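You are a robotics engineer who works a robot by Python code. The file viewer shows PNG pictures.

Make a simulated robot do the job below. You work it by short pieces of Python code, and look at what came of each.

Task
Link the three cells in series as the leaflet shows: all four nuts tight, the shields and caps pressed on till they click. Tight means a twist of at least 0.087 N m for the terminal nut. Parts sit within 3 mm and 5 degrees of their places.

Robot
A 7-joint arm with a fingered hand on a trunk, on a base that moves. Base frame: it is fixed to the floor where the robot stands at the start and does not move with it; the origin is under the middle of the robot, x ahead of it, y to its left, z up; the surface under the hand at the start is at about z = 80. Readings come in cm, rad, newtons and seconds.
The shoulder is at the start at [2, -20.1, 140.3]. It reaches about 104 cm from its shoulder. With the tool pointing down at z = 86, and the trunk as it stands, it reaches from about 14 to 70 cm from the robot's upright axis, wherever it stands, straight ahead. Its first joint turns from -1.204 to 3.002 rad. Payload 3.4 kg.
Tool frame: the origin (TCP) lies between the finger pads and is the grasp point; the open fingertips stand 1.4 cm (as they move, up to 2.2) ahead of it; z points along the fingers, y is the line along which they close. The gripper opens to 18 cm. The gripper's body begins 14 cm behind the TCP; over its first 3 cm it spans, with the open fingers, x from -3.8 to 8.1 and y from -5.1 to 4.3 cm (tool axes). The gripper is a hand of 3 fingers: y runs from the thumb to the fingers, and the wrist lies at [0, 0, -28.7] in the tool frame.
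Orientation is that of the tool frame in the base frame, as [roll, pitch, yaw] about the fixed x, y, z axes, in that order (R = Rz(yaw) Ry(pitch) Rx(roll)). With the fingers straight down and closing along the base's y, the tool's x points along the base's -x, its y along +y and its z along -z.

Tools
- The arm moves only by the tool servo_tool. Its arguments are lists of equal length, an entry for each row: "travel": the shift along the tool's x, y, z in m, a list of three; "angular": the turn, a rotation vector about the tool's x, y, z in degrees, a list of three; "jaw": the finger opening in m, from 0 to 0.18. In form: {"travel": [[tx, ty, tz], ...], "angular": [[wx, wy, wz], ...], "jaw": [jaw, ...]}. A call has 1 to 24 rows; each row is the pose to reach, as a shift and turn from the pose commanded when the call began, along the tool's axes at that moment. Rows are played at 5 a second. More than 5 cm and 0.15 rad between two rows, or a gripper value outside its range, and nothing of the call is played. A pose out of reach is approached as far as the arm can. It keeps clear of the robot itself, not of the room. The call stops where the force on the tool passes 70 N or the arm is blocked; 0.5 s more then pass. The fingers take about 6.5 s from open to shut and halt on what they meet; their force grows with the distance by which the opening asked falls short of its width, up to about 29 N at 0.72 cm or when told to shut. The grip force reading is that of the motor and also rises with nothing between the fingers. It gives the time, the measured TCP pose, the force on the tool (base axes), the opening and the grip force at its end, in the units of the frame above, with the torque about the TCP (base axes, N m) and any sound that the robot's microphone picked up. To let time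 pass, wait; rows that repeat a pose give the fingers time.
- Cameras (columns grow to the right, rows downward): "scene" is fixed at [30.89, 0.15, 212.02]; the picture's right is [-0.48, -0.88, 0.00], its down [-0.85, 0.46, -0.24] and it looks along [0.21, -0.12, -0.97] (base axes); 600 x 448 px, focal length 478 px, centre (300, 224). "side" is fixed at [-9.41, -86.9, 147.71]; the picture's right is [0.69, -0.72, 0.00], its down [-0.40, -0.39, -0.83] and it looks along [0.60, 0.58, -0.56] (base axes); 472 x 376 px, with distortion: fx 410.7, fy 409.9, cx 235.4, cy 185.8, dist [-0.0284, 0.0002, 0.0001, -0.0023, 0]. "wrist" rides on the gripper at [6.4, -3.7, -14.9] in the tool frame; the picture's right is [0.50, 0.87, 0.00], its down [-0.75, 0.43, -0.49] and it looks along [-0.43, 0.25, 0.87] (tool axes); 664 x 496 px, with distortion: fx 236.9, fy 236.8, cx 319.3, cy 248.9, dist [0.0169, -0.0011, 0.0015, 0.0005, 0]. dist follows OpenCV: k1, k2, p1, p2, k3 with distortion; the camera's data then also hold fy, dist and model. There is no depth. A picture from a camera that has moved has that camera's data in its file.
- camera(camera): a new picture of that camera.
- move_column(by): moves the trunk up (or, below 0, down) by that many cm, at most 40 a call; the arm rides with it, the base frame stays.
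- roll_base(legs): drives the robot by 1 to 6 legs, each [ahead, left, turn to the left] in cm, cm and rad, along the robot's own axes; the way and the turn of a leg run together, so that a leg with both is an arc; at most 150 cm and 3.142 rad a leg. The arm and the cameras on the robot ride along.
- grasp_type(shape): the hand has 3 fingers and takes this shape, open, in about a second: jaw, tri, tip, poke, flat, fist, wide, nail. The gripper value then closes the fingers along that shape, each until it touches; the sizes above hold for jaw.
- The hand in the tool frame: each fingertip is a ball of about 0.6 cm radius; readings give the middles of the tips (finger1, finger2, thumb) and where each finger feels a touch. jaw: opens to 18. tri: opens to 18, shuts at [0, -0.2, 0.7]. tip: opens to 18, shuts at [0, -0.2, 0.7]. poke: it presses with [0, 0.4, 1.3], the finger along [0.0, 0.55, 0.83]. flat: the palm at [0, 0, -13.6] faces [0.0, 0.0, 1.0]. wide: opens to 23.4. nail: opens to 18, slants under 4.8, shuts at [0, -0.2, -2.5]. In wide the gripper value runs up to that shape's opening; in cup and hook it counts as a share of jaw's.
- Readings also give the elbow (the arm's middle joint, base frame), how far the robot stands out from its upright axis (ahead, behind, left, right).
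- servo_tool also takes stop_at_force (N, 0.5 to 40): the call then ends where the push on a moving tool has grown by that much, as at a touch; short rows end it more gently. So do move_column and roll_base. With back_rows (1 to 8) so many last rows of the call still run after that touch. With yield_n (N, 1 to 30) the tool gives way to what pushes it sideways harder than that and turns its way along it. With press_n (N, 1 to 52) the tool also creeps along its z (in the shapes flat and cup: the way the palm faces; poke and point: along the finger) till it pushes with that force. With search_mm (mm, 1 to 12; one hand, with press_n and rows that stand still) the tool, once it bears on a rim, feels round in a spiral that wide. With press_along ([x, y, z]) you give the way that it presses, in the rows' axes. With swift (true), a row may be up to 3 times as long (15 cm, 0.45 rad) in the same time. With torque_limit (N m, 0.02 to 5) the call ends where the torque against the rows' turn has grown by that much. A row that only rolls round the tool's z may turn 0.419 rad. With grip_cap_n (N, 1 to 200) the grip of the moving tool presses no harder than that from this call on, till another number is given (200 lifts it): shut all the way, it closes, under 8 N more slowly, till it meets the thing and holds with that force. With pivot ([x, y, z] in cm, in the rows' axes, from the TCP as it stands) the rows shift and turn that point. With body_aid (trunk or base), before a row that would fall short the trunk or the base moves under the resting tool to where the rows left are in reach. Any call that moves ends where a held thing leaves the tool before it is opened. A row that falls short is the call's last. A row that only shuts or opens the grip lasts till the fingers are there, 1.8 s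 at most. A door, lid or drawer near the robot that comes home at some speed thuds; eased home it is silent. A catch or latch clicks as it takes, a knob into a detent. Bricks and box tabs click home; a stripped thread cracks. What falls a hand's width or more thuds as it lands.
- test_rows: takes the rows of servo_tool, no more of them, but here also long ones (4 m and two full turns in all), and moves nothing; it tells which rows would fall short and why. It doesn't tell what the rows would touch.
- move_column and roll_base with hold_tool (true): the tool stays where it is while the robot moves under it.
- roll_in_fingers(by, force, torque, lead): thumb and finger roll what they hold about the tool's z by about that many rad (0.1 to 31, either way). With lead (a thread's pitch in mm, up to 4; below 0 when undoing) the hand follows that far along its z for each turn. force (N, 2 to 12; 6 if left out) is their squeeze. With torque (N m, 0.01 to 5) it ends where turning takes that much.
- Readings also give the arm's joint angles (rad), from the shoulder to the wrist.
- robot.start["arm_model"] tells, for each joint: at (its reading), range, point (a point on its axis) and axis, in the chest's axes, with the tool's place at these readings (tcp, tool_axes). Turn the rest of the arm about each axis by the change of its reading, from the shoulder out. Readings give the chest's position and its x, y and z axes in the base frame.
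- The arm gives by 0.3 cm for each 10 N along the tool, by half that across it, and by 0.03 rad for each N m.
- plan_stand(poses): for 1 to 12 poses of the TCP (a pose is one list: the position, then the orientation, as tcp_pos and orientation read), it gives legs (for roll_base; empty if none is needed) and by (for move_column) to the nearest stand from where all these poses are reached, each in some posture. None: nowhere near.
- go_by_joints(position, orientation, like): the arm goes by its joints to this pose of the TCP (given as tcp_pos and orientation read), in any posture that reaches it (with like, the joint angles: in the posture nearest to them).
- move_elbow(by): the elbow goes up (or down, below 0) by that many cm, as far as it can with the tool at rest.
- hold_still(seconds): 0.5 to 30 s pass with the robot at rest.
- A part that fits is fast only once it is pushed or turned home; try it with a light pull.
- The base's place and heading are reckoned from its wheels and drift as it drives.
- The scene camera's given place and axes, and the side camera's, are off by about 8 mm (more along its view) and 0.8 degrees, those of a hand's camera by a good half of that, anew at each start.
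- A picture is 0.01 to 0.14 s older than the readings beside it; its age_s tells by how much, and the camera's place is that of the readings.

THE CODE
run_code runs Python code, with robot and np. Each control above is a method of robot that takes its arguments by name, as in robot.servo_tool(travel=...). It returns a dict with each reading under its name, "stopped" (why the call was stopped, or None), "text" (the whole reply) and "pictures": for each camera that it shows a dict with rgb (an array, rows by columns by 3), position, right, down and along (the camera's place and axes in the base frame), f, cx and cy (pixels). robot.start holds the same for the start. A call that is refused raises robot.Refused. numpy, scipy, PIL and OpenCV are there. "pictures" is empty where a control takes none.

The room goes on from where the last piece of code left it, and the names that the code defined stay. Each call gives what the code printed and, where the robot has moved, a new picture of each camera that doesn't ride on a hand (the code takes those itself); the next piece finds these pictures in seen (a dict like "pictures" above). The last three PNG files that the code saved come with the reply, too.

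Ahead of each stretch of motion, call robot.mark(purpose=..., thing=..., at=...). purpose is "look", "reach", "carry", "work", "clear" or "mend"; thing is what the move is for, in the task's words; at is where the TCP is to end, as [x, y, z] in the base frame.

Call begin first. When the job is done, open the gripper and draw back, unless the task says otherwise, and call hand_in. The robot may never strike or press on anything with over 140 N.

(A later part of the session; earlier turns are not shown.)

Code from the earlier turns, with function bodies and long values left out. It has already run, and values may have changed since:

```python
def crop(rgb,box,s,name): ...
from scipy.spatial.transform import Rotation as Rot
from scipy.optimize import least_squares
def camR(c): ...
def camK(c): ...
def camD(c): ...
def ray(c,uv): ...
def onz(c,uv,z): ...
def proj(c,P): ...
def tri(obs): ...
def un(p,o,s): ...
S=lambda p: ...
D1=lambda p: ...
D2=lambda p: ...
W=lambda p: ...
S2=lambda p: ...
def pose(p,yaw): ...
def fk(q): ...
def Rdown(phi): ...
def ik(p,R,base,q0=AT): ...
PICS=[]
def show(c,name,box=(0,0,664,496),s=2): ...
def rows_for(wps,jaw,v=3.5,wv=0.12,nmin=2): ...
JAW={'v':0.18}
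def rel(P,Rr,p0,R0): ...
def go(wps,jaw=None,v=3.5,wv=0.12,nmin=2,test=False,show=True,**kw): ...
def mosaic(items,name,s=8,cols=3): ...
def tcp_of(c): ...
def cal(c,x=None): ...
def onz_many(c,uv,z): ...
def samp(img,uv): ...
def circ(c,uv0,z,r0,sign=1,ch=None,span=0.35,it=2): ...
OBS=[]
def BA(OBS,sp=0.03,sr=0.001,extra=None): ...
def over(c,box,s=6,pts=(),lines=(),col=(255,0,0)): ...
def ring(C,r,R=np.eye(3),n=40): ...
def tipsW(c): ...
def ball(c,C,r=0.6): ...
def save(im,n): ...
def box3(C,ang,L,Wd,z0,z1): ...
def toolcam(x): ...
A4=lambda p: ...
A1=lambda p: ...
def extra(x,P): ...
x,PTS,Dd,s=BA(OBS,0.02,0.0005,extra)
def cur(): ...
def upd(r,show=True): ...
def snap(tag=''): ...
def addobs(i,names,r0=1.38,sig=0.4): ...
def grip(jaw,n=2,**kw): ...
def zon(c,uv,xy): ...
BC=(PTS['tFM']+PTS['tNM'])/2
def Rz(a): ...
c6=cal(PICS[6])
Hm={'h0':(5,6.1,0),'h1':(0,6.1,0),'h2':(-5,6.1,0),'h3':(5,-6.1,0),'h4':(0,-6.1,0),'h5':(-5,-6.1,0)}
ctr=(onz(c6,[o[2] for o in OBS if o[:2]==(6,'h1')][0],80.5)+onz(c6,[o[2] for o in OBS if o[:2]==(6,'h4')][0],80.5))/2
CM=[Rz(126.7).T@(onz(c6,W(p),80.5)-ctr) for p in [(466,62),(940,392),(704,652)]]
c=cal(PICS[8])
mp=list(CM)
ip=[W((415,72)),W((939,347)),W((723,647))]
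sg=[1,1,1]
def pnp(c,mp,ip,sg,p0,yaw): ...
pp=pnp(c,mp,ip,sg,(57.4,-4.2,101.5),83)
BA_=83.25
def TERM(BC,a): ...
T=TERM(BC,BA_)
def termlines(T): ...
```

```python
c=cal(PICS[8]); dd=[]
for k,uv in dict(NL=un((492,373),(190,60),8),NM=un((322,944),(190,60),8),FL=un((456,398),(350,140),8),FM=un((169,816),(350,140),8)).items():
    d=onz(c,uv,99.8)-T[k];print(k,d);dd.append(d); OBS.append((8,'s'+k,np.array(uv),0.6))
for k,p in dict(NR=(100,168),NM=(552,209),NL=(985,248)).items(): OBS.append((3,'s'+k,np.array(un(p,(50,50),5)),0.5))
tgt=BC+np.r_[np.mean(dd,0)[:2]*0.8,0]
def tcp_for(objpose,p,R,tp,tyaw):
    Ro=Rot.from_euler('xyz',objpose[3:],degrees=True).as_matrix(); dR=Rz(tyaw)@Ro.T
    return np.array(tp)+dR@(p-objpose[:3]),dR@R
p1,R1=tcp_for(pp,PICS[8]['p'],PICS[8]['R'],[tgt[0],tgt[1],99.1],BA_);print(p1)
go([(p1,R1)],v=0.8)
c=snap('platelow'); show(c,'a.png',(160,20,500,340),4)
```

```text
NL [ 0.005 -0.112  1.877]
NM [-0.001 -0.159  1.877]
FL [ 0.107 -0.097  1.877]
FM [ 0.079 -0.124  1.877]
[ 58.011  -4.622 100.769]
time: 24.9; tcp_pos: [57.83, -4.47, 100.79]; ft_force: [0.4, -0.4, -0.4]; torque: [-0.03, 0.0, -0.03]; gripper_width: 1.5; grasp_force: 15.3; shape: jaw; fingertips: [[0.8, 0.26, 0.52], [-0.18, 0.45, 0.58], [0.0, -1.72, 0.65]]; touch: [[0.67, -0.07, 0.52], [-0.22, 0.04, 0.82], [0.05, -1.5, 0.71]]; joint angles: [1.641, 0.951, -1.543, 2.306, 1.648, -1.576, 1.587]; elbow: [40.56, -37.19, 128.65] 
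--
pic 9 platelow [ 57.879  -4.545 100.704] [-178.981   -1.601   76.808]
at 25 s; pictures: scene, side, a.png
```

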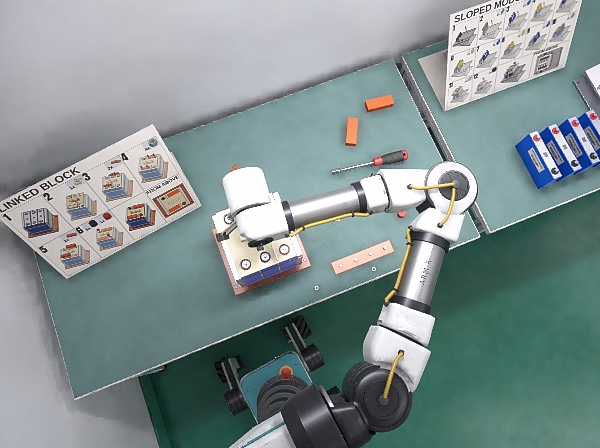

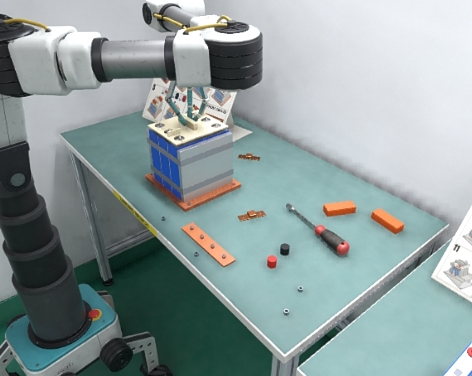

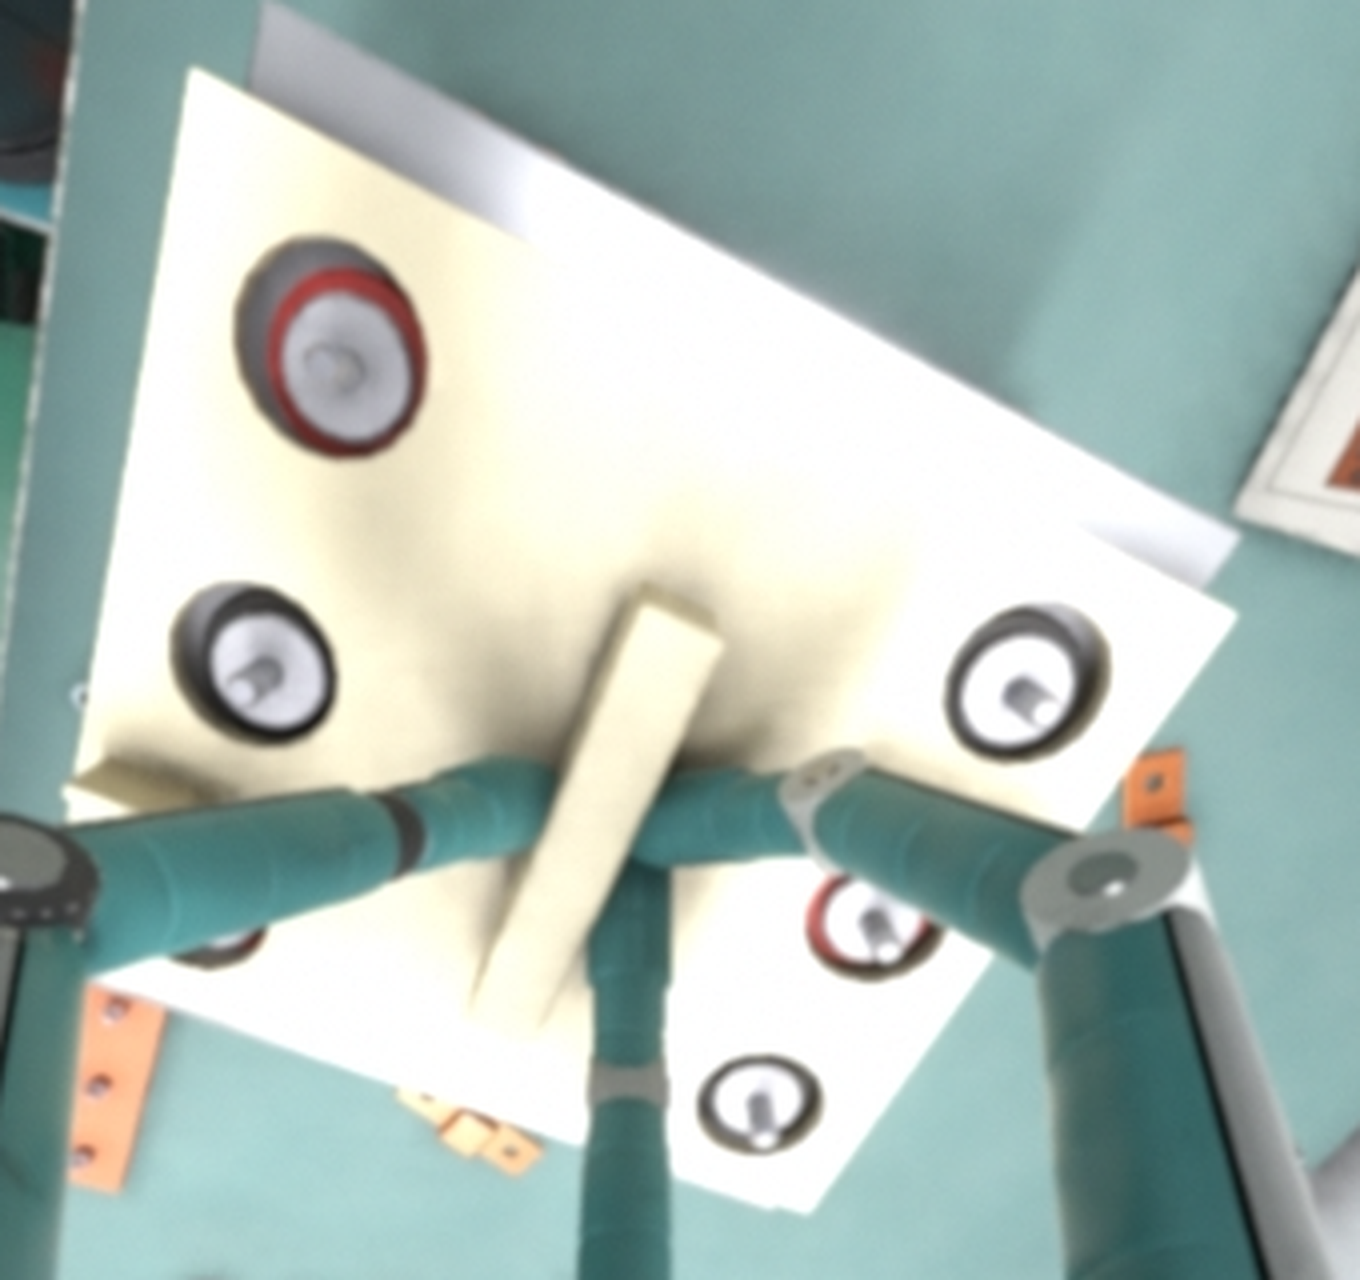

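```python
c=cal(PICS[9]); U=lambda p:un(p,(160,20),4)
dR=PICS[9]['R']@PICS[8]['R'].T; pc9=PICS[9]['p']+dR@(pp[:3]-PICS[8]['p']); Ro=dR@Rot.from_euler('xyz',pp[3:],degrees=True).as_matrix(); print(pc9,Rot.from_matrix(Ro).as_euler('xyz',degrees=True))
for k,p in dict(NM=(243,692),FL=(1043,713),FM=(887,953),FR=(764,1139)).items():
    print(k,onz(c,U(p),99.8)-T[k]); OBS.append((9,'s'+k,np.array(U(p)),0.6))
for i,ks in [(2,['NR','FR','FM','FL']),(3,['NR','NM','NL','FR','FM','FL']),(9,['NL','NM','FL','FM','FR'])]:
  c=cal(PICS[i])
  for k in ks:
    uv,C,r,e=circ(c,proj(c,T[k]+[0,0,0.45])[0],98.37,1.0,-1,(0,1,0),0.25);print(i,k,C-T[k],round(r,3),round(e,3))
save(over(PICS[9],(190,60,460,320),5,(),termlines(T)+[ring(pc9+Ro@np.array(h),1.39,Ro) for h in Hm.values()],(0,255,0)),'a.png')
```

```text
[57.247 -4.246 99.039] [ 0.351 -0.285 83.207]
NM [-0.02  -0.206  1.877]
FL [ 0.002 -0.228  1.877]
FM [-0.011 -0.249  1.877]
FR [-0.071 -0.19   1.877]
2 NR [-0.027  0.037  0.447] 0.999 0.008
2 FR [ 0.042 -0.03   0.447] 0.987 0.014
2 FM [0.035 0.005 0.447] 0.962 0.015
2 FL [0.052 0.039 0.447] 0.984 0.02
3 NR [-0.043 -0.153  0.447] 0.958 0.015
3 NM [-0.018 -0.078  0.447] 0.97 0.009
3 NL [ 0.014 -0.013  0.447] 0.97 0.007
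3 FR [ 0.028 -0.112  0.447] 0.978 0.013
3 FM [ 0.049 -0.068  0.447] 0.959 0.014
3 FL [ 0.073 -0.041  0.447] 0.979 0.012
9 NL [-0.07  -0.159  0.447] 0.967 0.011
9 NM [-0.082 -0.24   0.447] 0.984 0.009
9 FL [ 0.097 -0.211  0.447] 0.982 0.011
9 FM [ 0.066 -0.286  0.447] 0.976 0.023
9 FR [ 0.014 -0.287  0.447] 0.983 0.011
at 25 s; pictures: a.png
```

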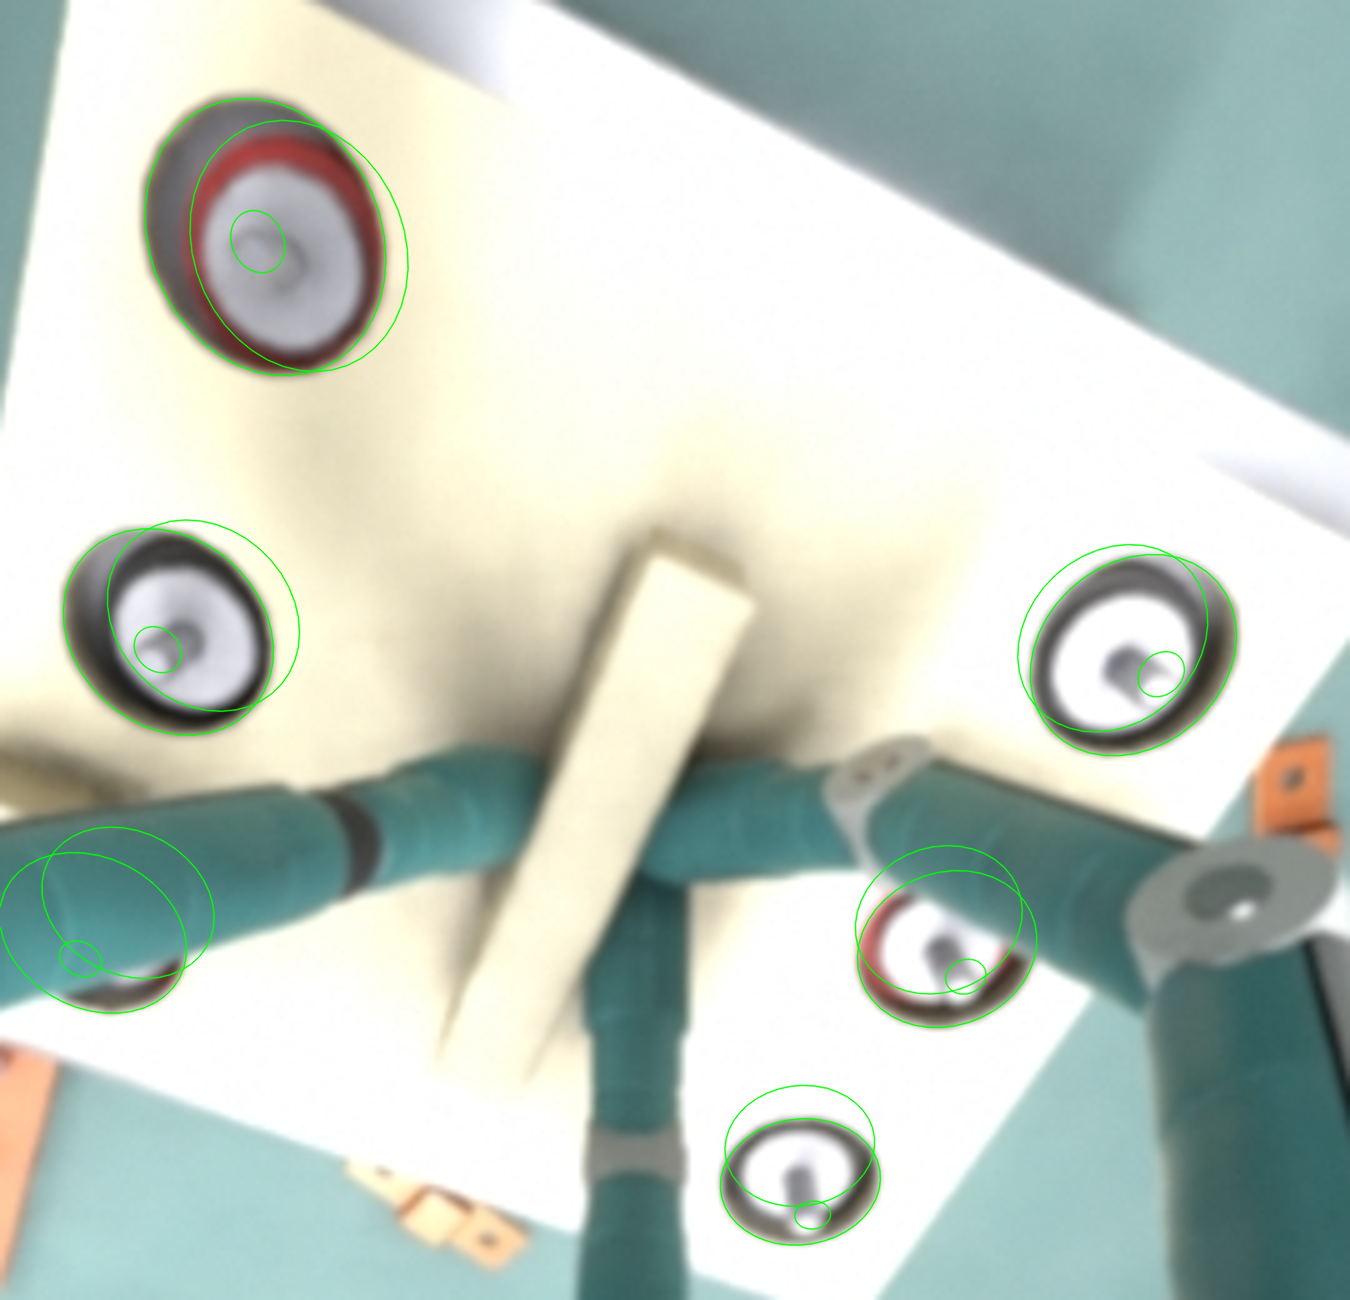

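```python
TM=dict(NL=(5.0,6.1,0),NM=(0,6.1,0),NR=(-5.0,6.1,0),FL=(5.0,-6.1,0),FM=(0,-6.1,0),FR=(-5.0,-6.1,0))
def fit4(c,mp,ip,x0,sg=None):
    sg=np.ones(len(mp))*0.3 if sg is None else np.array(sg)
    f=lambda x:((proj(c,np.array(mp)@Rz(x[3]).T+x[:3])-np.array(ip))/sg[:,None]).ravel()
    s=least_squares(f,x0,loss='soft_l1');print('fit',s.x,'res',s.fun);return s.x
def padfit(i,ks,B0):
    c=cal(PICS[i]);ip=[]
    for k in ks:
        P=B0[:3]+Rz(B0[3])@np.array(TM[k]); ip.append(circ(c,proj(c,P)[0],P[2],0.98,-1,(0,1,0),0.28,3)[0])
    return fit4(c,[TM[k] for k in ks],ip,B0),ip
B0=np.r_[BC[:2],98.55,83.25]
for i,ks in [(2,['NR','FR','FM','FL']),(3,['NR','NM','NL','FR','FM','FL']),(9,['NL','NM','FL','FM','FR'])]:
    B,ip=padfit(i,ks,B0)
    for k,uv in zip(ks,ip): OBS.append((i,'pad'+k,uv,0.35))
p1,R1=tcp_for(np.r_[pc9,Rot.from_matrix(Ro).as_euler('xyz',degrees=True)],PICS[9]['p'],PICS[9]['R'],[B[0],B[1],98.7],B[3]);print(p1)
```

```text
fit [57.314 -4.248 98.497 83.046] res [-0.231 -0.099  0.467 -0.466  0.025  0.262 -0.164  0.341]
fit [57.329 -4.223 98.534 83.181] res [ 2.616  0.304  0.497 -0.406 -0.667 -1.556 -0.527  0.907 -0.671  0.526 -0.189  0.114]
fit [57.323 -4.399 98.612 83.103] res [ 0.187  0.235 -0.098 -0.472 -0.436 -0.14   0.225 -0.522  0.114  1.944]
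[ 57.946  -4.69  100.369]
at 25 s; pictures: none, as the robot has not moved
```

```python
go([(p1,R1),(p1-[0,0,0.95],R1)],v=0.2,stop_at_force=4)
c=snap('plateseat'); show(c,'a.png',(160,20,500,340),4)
B,ip=padfit(10,['NL','NM','FL','FM','FR'],B)
```

```text
time: 27.0; tcp_pos: [57.93, -4.36, 100.0]; ft_force: [-0.2, -0.7, -1.0]; torque: [-0.03, -0.02, -0.03]; gripper_width: 1.47; grasp_force: 15.3; shape: jaw; fingertips: [[0.8, 0.26, 0.52], [-0.18, 0.45, 0.71], [0.0, -1.72, 0.65]]; touch: [[0.72, -0.01, 0.47], [-0.19, 0.09, 0.81], [0.0, -1.33, 0.76]]; joint angles: [1.625, 0.953, -1.552, 2.311, 1.62, -1.569, 1.588]; elbow: [40.59, -37.38, 127.84]; stopped in row 8: the force on the tool changed by as much as was asked; the commanded pose now lies on the row's line, as far along as the tool got 
--
STOPPED stopped in row 8: the force on the tool changed by as much as was asked; the commanded pose now lies on the row's line, as far along as the tool got
pic 10 plateseat [57.943 -4.606 99.977] [-179.478   -1.477   76.852]
fit [57.348 -4.372 98.635 83.185] res [-0.274 -0.304  0.548 -0.134 -1.216  0.461  0.673 -1.113  0.136  2.092]
at 27 s; pictures: scene, side, a.png
```

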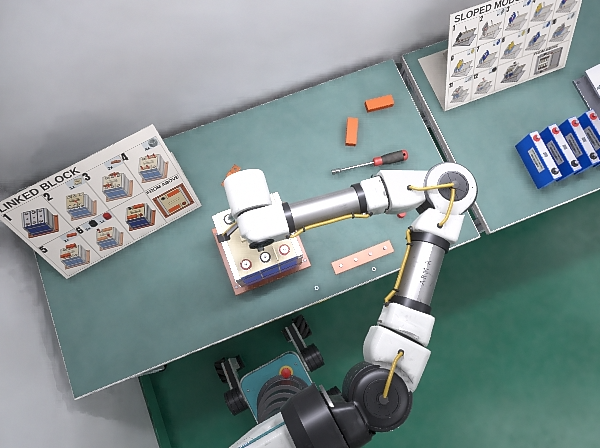

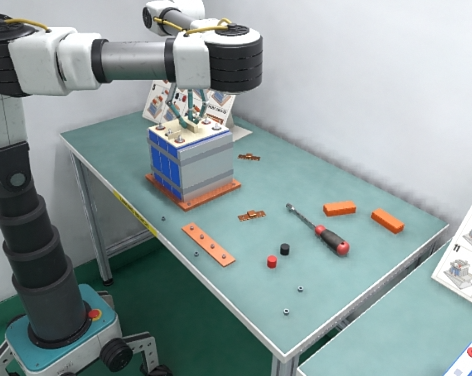

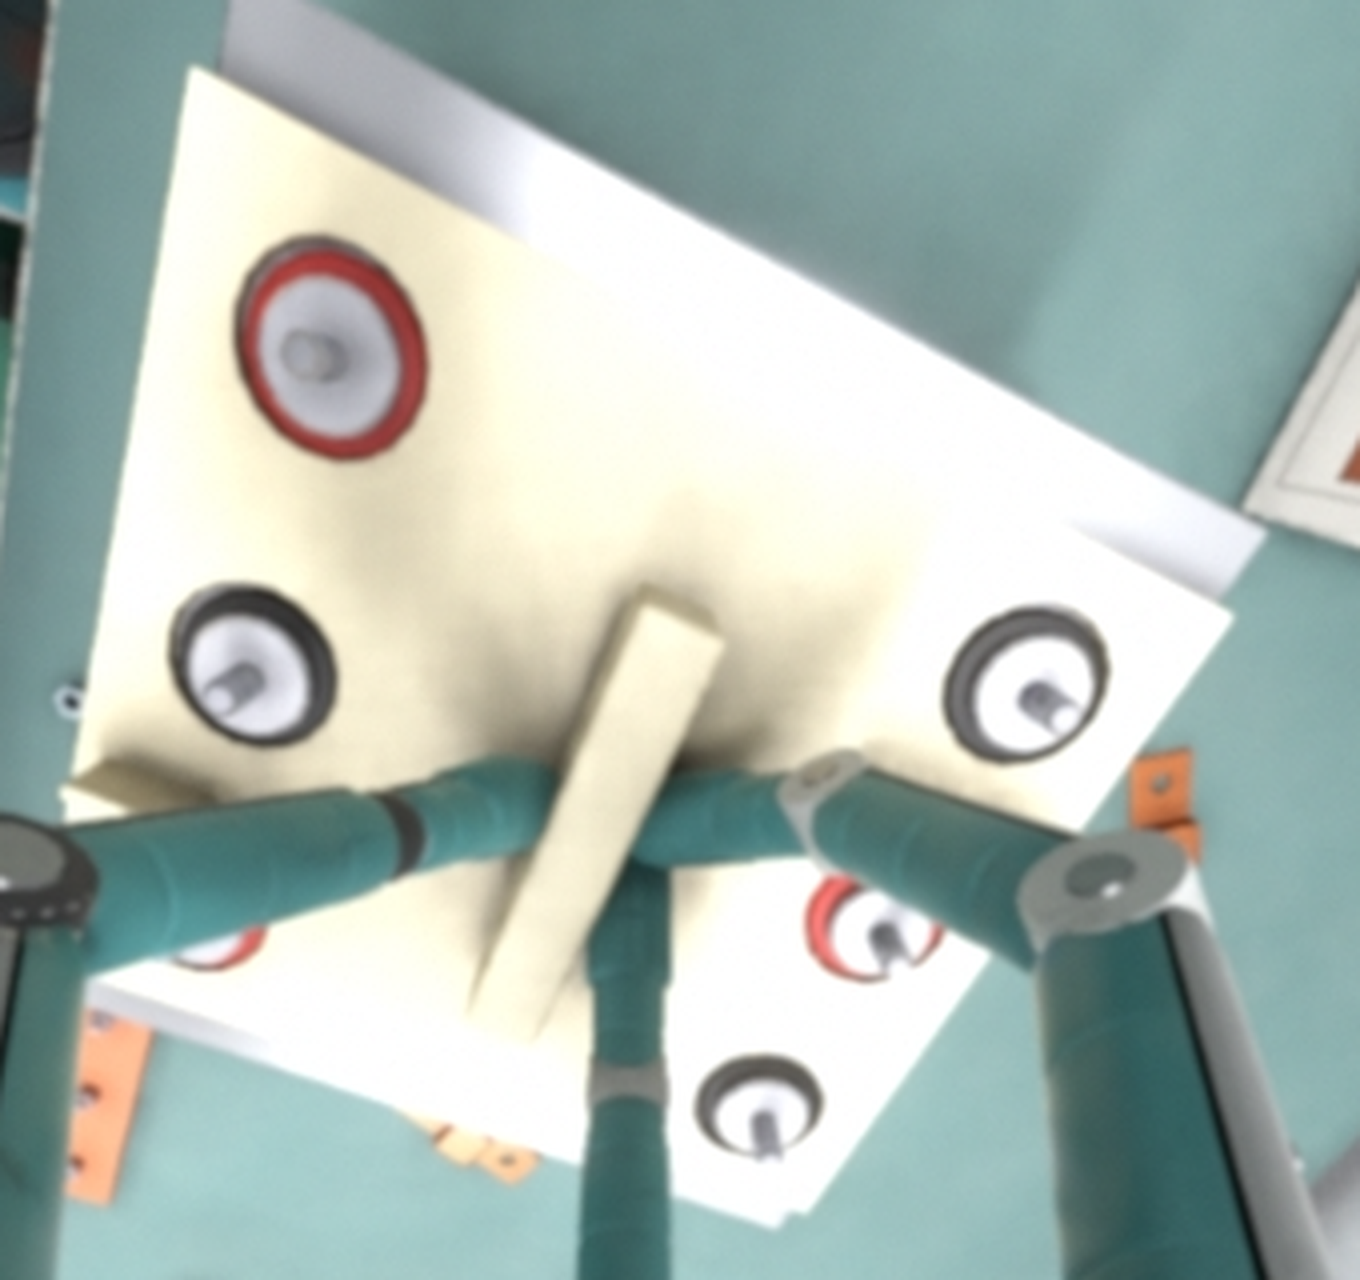

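```python
for a,b in [((674,208),(83,63)),((795,251),(254,80)),((908,292),(424,98)),((1012,327),(584,114)),((816,622),(579,558)),((742,604),(477,554))]:
    print(tri([(cal(PICS[2]),W(a)),(cal(PICS[3]),W(b))]))
robot.mark(purpose='work',thing='cover plate',at=[57.9,-4.6,99.8])
grip(0.0,5,press_n=5)
c=snap('plateseat2'); show(c,'a.png',(160,20,500,340),4)
B,ip=padfit(11,['NL','NM','FL','FM'],B)
```

```text
(array([ 47.864, -10.568,  97.599]), [0.0, 0.0])
(array([48.435, -5.676, 97.704]), [0.0, 0.0])
(array([49.045, -0.715, 97.678]), [0.0, 0.0])
(array([49.599,  4.155, 97.602]), [0.03, 0.03])
(array([66.715,  2.07 , 97.643]), [0.01, 0.01])
(array([65.955, -2.72 , 97.935]), [0.04, 0.04])
time: 28.2; tcp_pos: [57.96, -4.37, 99.97]; ft_force: [-0.7, 0.4, 3.0]; mean force: [-0.67, -0.02, 2.68]; torque: [0.02, -0.01, 0.03]; gripper_width: 1.47; grasp_force: 14.9; shape: jaw; fingertips: [[0.8, 0.26, 0.52], [-0.18, 0.45, 0.71], [0.0, -1.72, 0.65]]; touch: [[0.65, 0.04, 0.45], [-0.23, 0.07, 0.77], [0.01, -1.37, 0.66]]; joint angles: [1.623, 0.955, -1.552, 2.309, 1.618, -1.567, 1.587]; elbow: [40.58, -37.2, 127.83] 
--
pic 11 plateseat2 [57.975 -4.615 99.954] [-179.509   -1.527   76.861]
fit [57.365 -4.38  98.657 83.191] res [-0.423 -0.269  0.306 -0.038 -0.633  1.065  1.312 -0.481]
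at 28 s; pictures: scene, side, a.png
```

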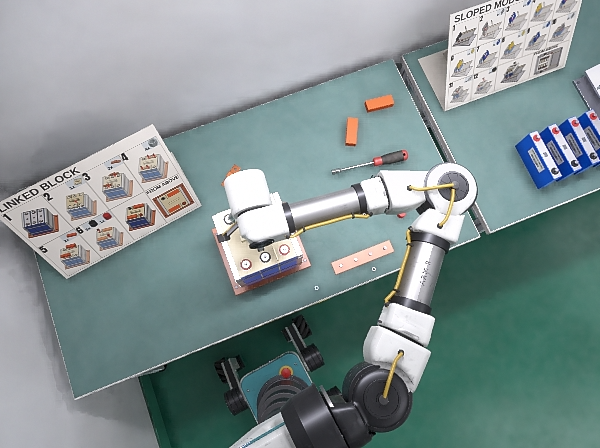

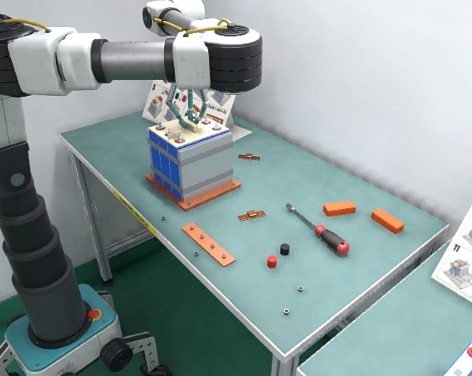

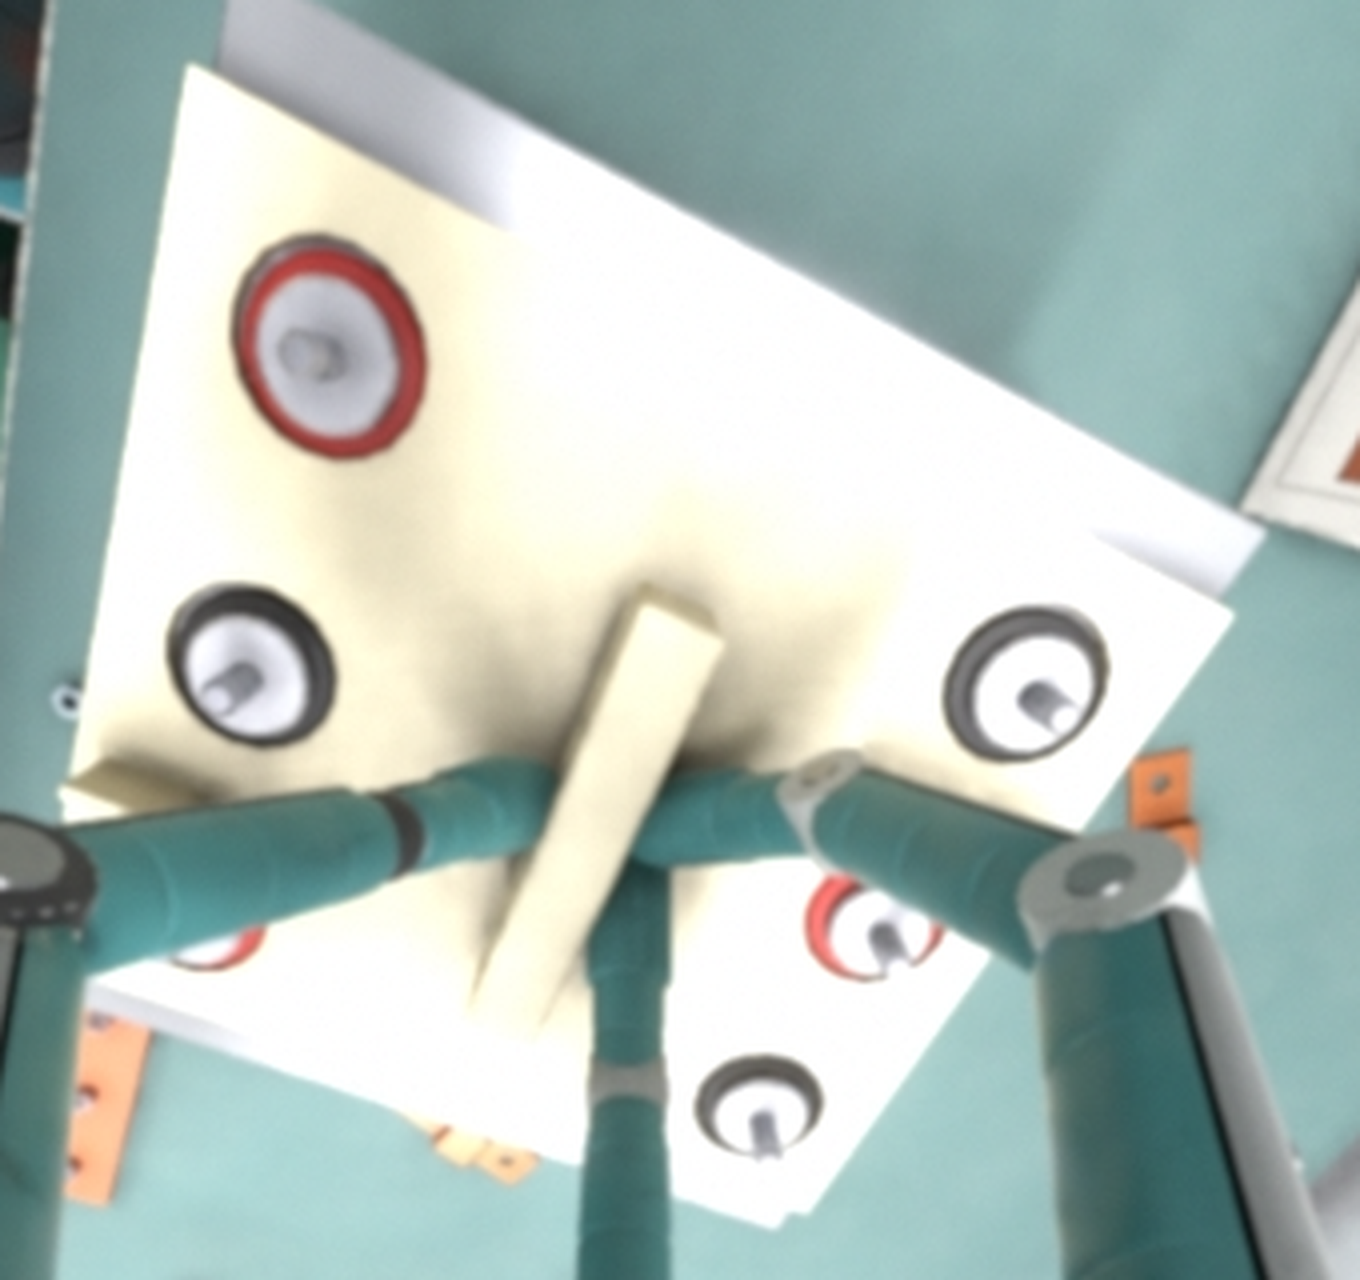

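```python
def platefit(i,P0,ks=('h0','h1','h3','h5')):
    c=cal(PICS[i]);ip=[]
    for k in ks:
        P=P0[:3]+Rz(P0[3])@np.array(Hm[k]); o=circ(c,proj(c,P)[0],P[2],1.39,1,(0,1,0),0.15,3);ip.append(o[0]);print(k,o[1:])
    pnp(c,[Hm[k] for k in ks],ip,[0.3]*len(ks),P0[:3],P0[3])
    return fit4(c,[Hm[k] for k in ks],ip,P0)
PL=platefit(11,np.r_[57.35,-4.3,98.3,83.2])
Tp=TERM(B[:3],B[3])
L=[ring(t-[0,0,0.6],1.36) for t in Tp.values()]+[ring(t,0.98) for t in Tp.values()]
a=np.hstack([over(PICS[11],bx,8,(),L,(0,255,0)) for bx in [(210,75,274,139),(190,155,254,219),(385,160,449,224)]])
b=np.hstack([over(PICS[11],bx,8) for bx in [(210,75,274,139),(190,155,254,219),(385,160,449,224)]])
save(np.vstack([a,b]),'a.png')
save(np.hstack([over(PICS[7],bx,8) for bx in [(390,165,454,229),(320,265,384,329),(195,155,259,219)]]),'b.png')
```

```text
h0 (array([51.843,  1.377, 98.3  ]), np.float64(1.4114757769911699), np.float64(0.006920766033676196))
h1 (array([51.257, -3.613, 98.3  ]), np.float64(1.396348263364339), np.float64(0.007684576032577883))
h3 (array([63.993, -0.081, 98.3  ]), np.float64(1.3922229406373394), np.float64(0.007182043158305507))
h5 (array([ 62.791, -10.001,  98.3  ]), np.float64(1.3897516820744105), np.float64(0.014110139361479757))
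[57.33  -4.314 98.341  0.285 -0.189 83.162] [ 0.133  0.214 -0.256 -0.132  0.129 -0.079 -0.04  -0.046]
fit [57.321 -4.313 98.334 83.208] res [ 0.181  0.357 -0.106 -0.513 -0.155 -0.449  0.062  0.747]
at 28 s; pictures: a.png, b.png
```

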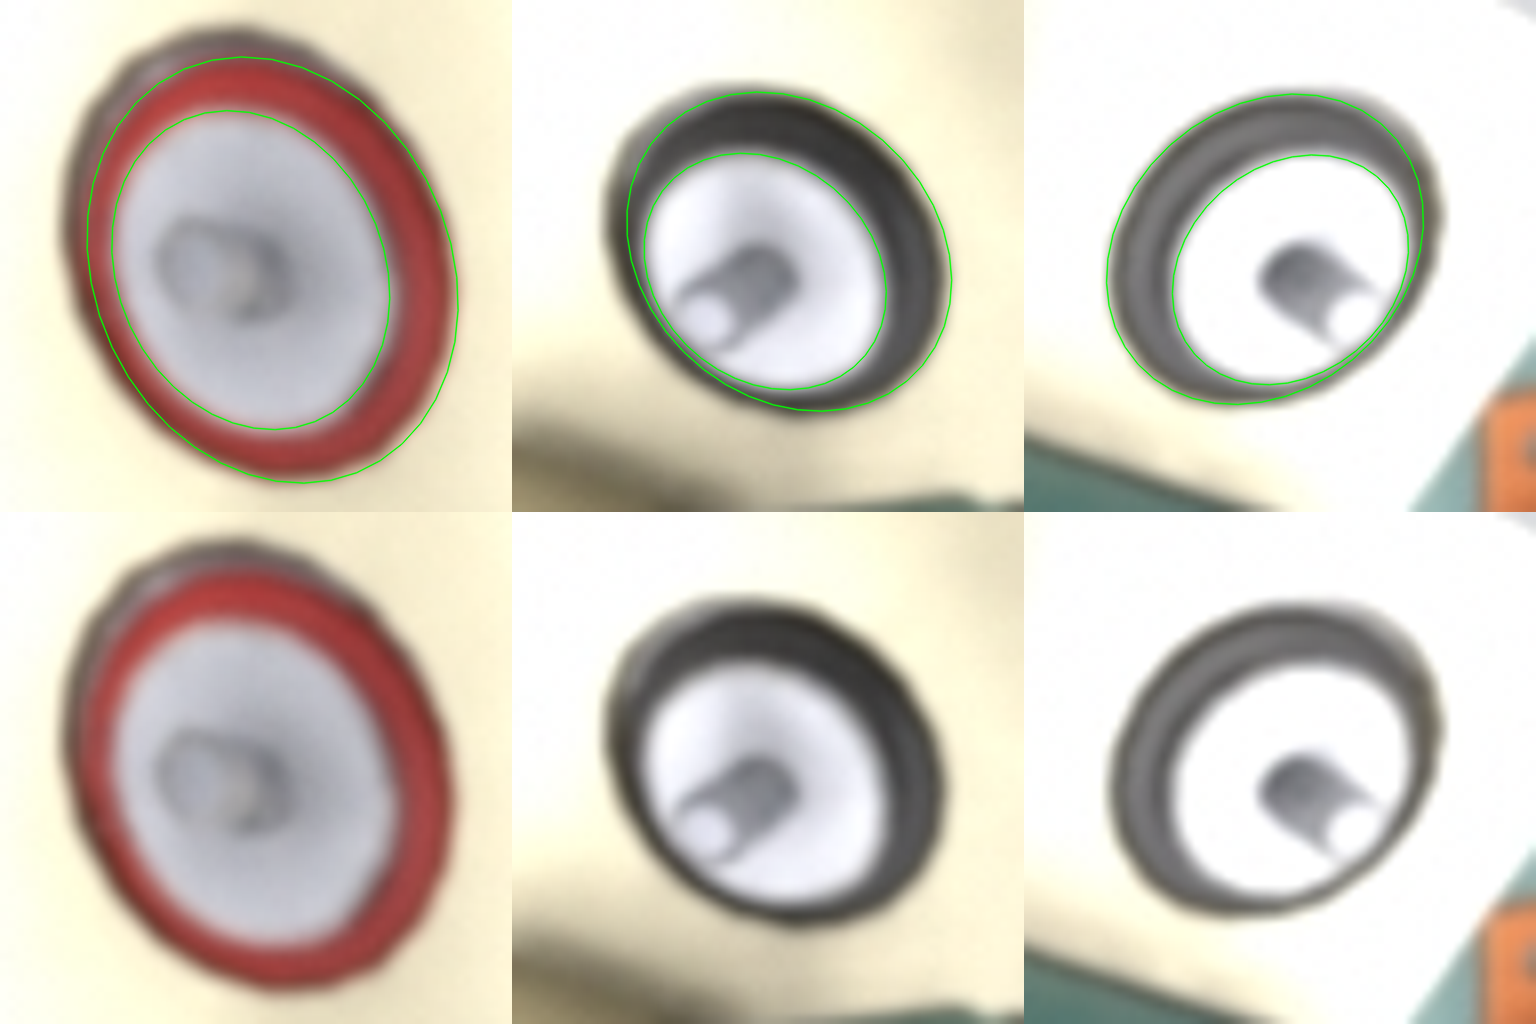

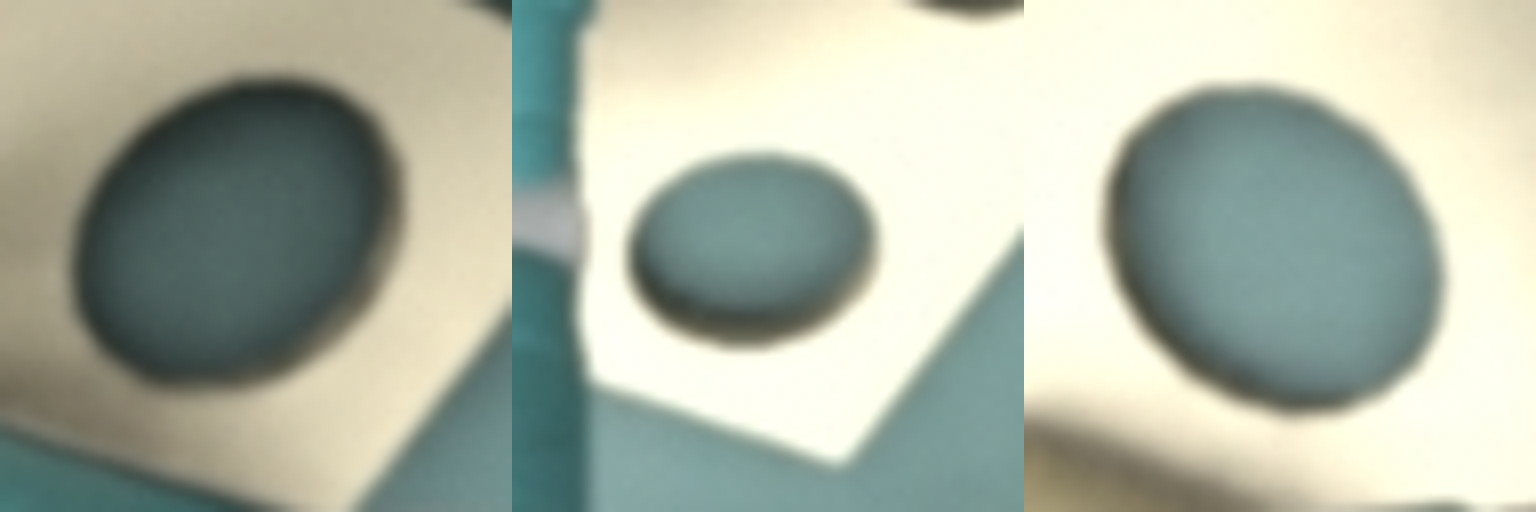

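```python
def nudge(d,n=6,**kw):
    p0,R0=cur(); t=(R0.T@np.array(d,float)/100)
    return upd(robot.servo_tool(travel=[(t*min(1,(i+1)/2)).tolist() for i in range(n)],angular=[[0,0,0]]*n,jaw=[JAW['v']]*n,**kw))
nudge([0.05,-0.09,0],8,press_n=8)
c=snap('plateseat3'); show(c,'a.png',(160,20,500,340),4)
B,ip=padfit(12,['NL','NM','FL','FM'],B); PL=platefit(12,PL)
```

```text
time: 30.0; tcp_pos: [57.95, -4.59, 99.86]; ft_force: [-2.5, 0.4, 6.7]; mean force: [-1.34, 0.39, 6.85]; torque: [0.01, 0.06, -0.01]; gripper_width: 1.46; grasp_force: 14.9; shape: jaw; fingertips: [[0.8, 0.26, 0.52], [-0.18, 0.45, 0.71], [0.0, -1.72, 0.65]]; touch: [[0.7, -0.01, 0.45], [-0.12, 0.03, 0.81], [-0.06, -1.42, 0.79]]; joint angles: [1.621, 0.955, -1.55, 2.307, 1.616, -1.567, 1.585]; elbow: [40.44, -37.26, 127.67] 
--
pic 12 plateseat3 [57.981 -4.624 99.92 ] [-179.533   -1.577   76.84 ]
fit [57.364 -4.382 98.648 83.195] res [-0.393 -0.463  0.385  0.153 -0.729  0.982  1.124 -0.44 ]
h0 (array([51.849,  1.375, 98.334]), np.float64(1.4051534509289136), np.float64(0.007163864147052168))
h1 (array([51.263, -3.598, 98.334]), np.float64(1.3934101144987185), np.float64(0.007289120173615049))
h3 (array([63.972, -0.076, 98.334]), np.float64(1.3920923072698688), np.float64(0.0075499113368094894))
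h5 (array([62.775, -9.979, 98.334]), np.float64(1.38989131627497), np.float64(0.01412401820409026))
[57.324 -4.314 98.336  0.203 -0.171 83.177] [ 0.085  0.13  -0.137 -0.051  0.108 -0.087 -0.089 -0.018]
fit [57.318 -4.314 98.331 83.211] res [ 0.153  0.232 -0.041 -0.325 -0.145 -0.406  0.006  0.626]
at 30 s; pictures: scene, side, a.png
```

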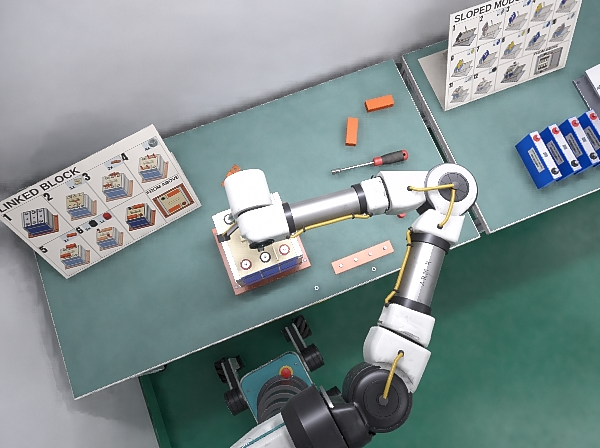

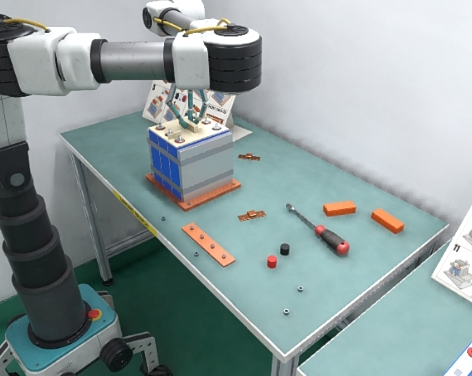

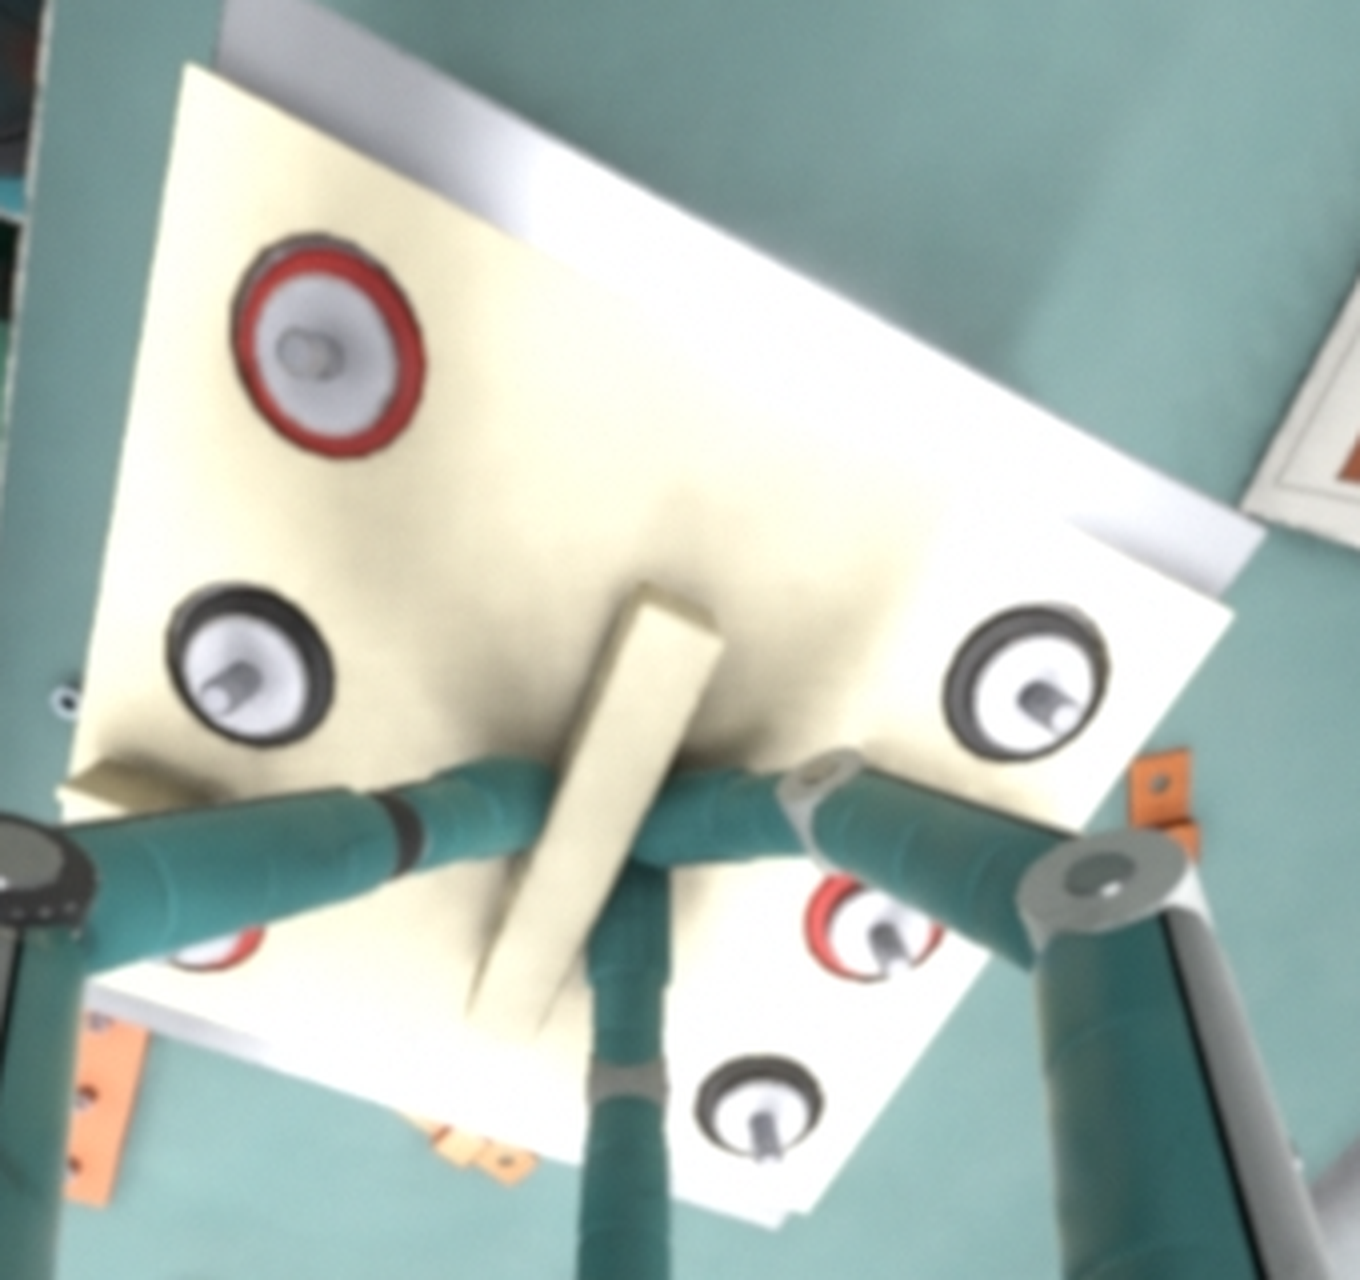

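```python
def blob(c,uv,r,ch=(1,0,0),sign=-1):
    img=c['rgb'].astype(float)@np.array(ch,float); u,v=int(round(uv[0])),int(round(uv[1])); P=sign*img[v-r:v+r+1,u-r:u+r+1]
    bg=np.median(np.r_[P[0],P[-1],P[:,0],P[:,-1]]); w_=np.clip((P-bg)/(P[r-1:r+2,r-1:r+2].mean()-bg)-0.3,0,0.5)
    yy,xx=np.mgrid[-r:r+1,-r:r+1]; return np.array([u+(w_*xx).sum()/w_.sum(),v+(w_*yy).sum()/w_.sum()])
B2,_=padfit(2,['NR','FR','FM','FL'],B0);B3,_=padfit(3,['NM','NL','FR','FM','FL'],B0)
for i,Bi,p,a in [(2,B2,(856.5,490),5),(2,B2,(762,463),0),(3,B3,(521,384),5),(3,B3,(260,364),-5)]:
    uv=blob(PICS[i],W(p),12); print(i,uv,np.array(zon(PICS[i],uv,Bi[:3]+Rz(Bi[3])@[a,0,0]))-[Bi[2],0])
T3=TERM(B3[:3],B3[3])
save(np.vstack([np.hstack([over(PICS[3],(55,52,130,118),10),over(PICS[3],(170,225,245,291),10)]),np.hstack([over(PICS[3],bx,10,(),[ring(t-[0,0,h],1.35) for t in T3.values() for h in (0.55,0.8)],(0,255,0)) for bx in [(55,52,130,118),(170,225,245,291)]])]),'a.png')
```

```text
fit [57.314 -4.248 98.497 83.046] res [-0.231 -0.099  0.467 -0.466  0.025  0.262 -0.164  0.341]
fit [57.338 -4.229 98.503 83.154] res [ 1.354  0.278 -0.365 -0.79  -0.028  0.5   -0.443  0.184 -0.236 -0.165]
2 [427.677 244.749] [-0.587  0.058]
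2 [380.552 231.467] [-0.599  0.022]
3 [260.145 192.188] [-0.592  0.058]
3 [129.815 183.046] [-0.657  0.062]
at 30 s; pictures: a.png
```

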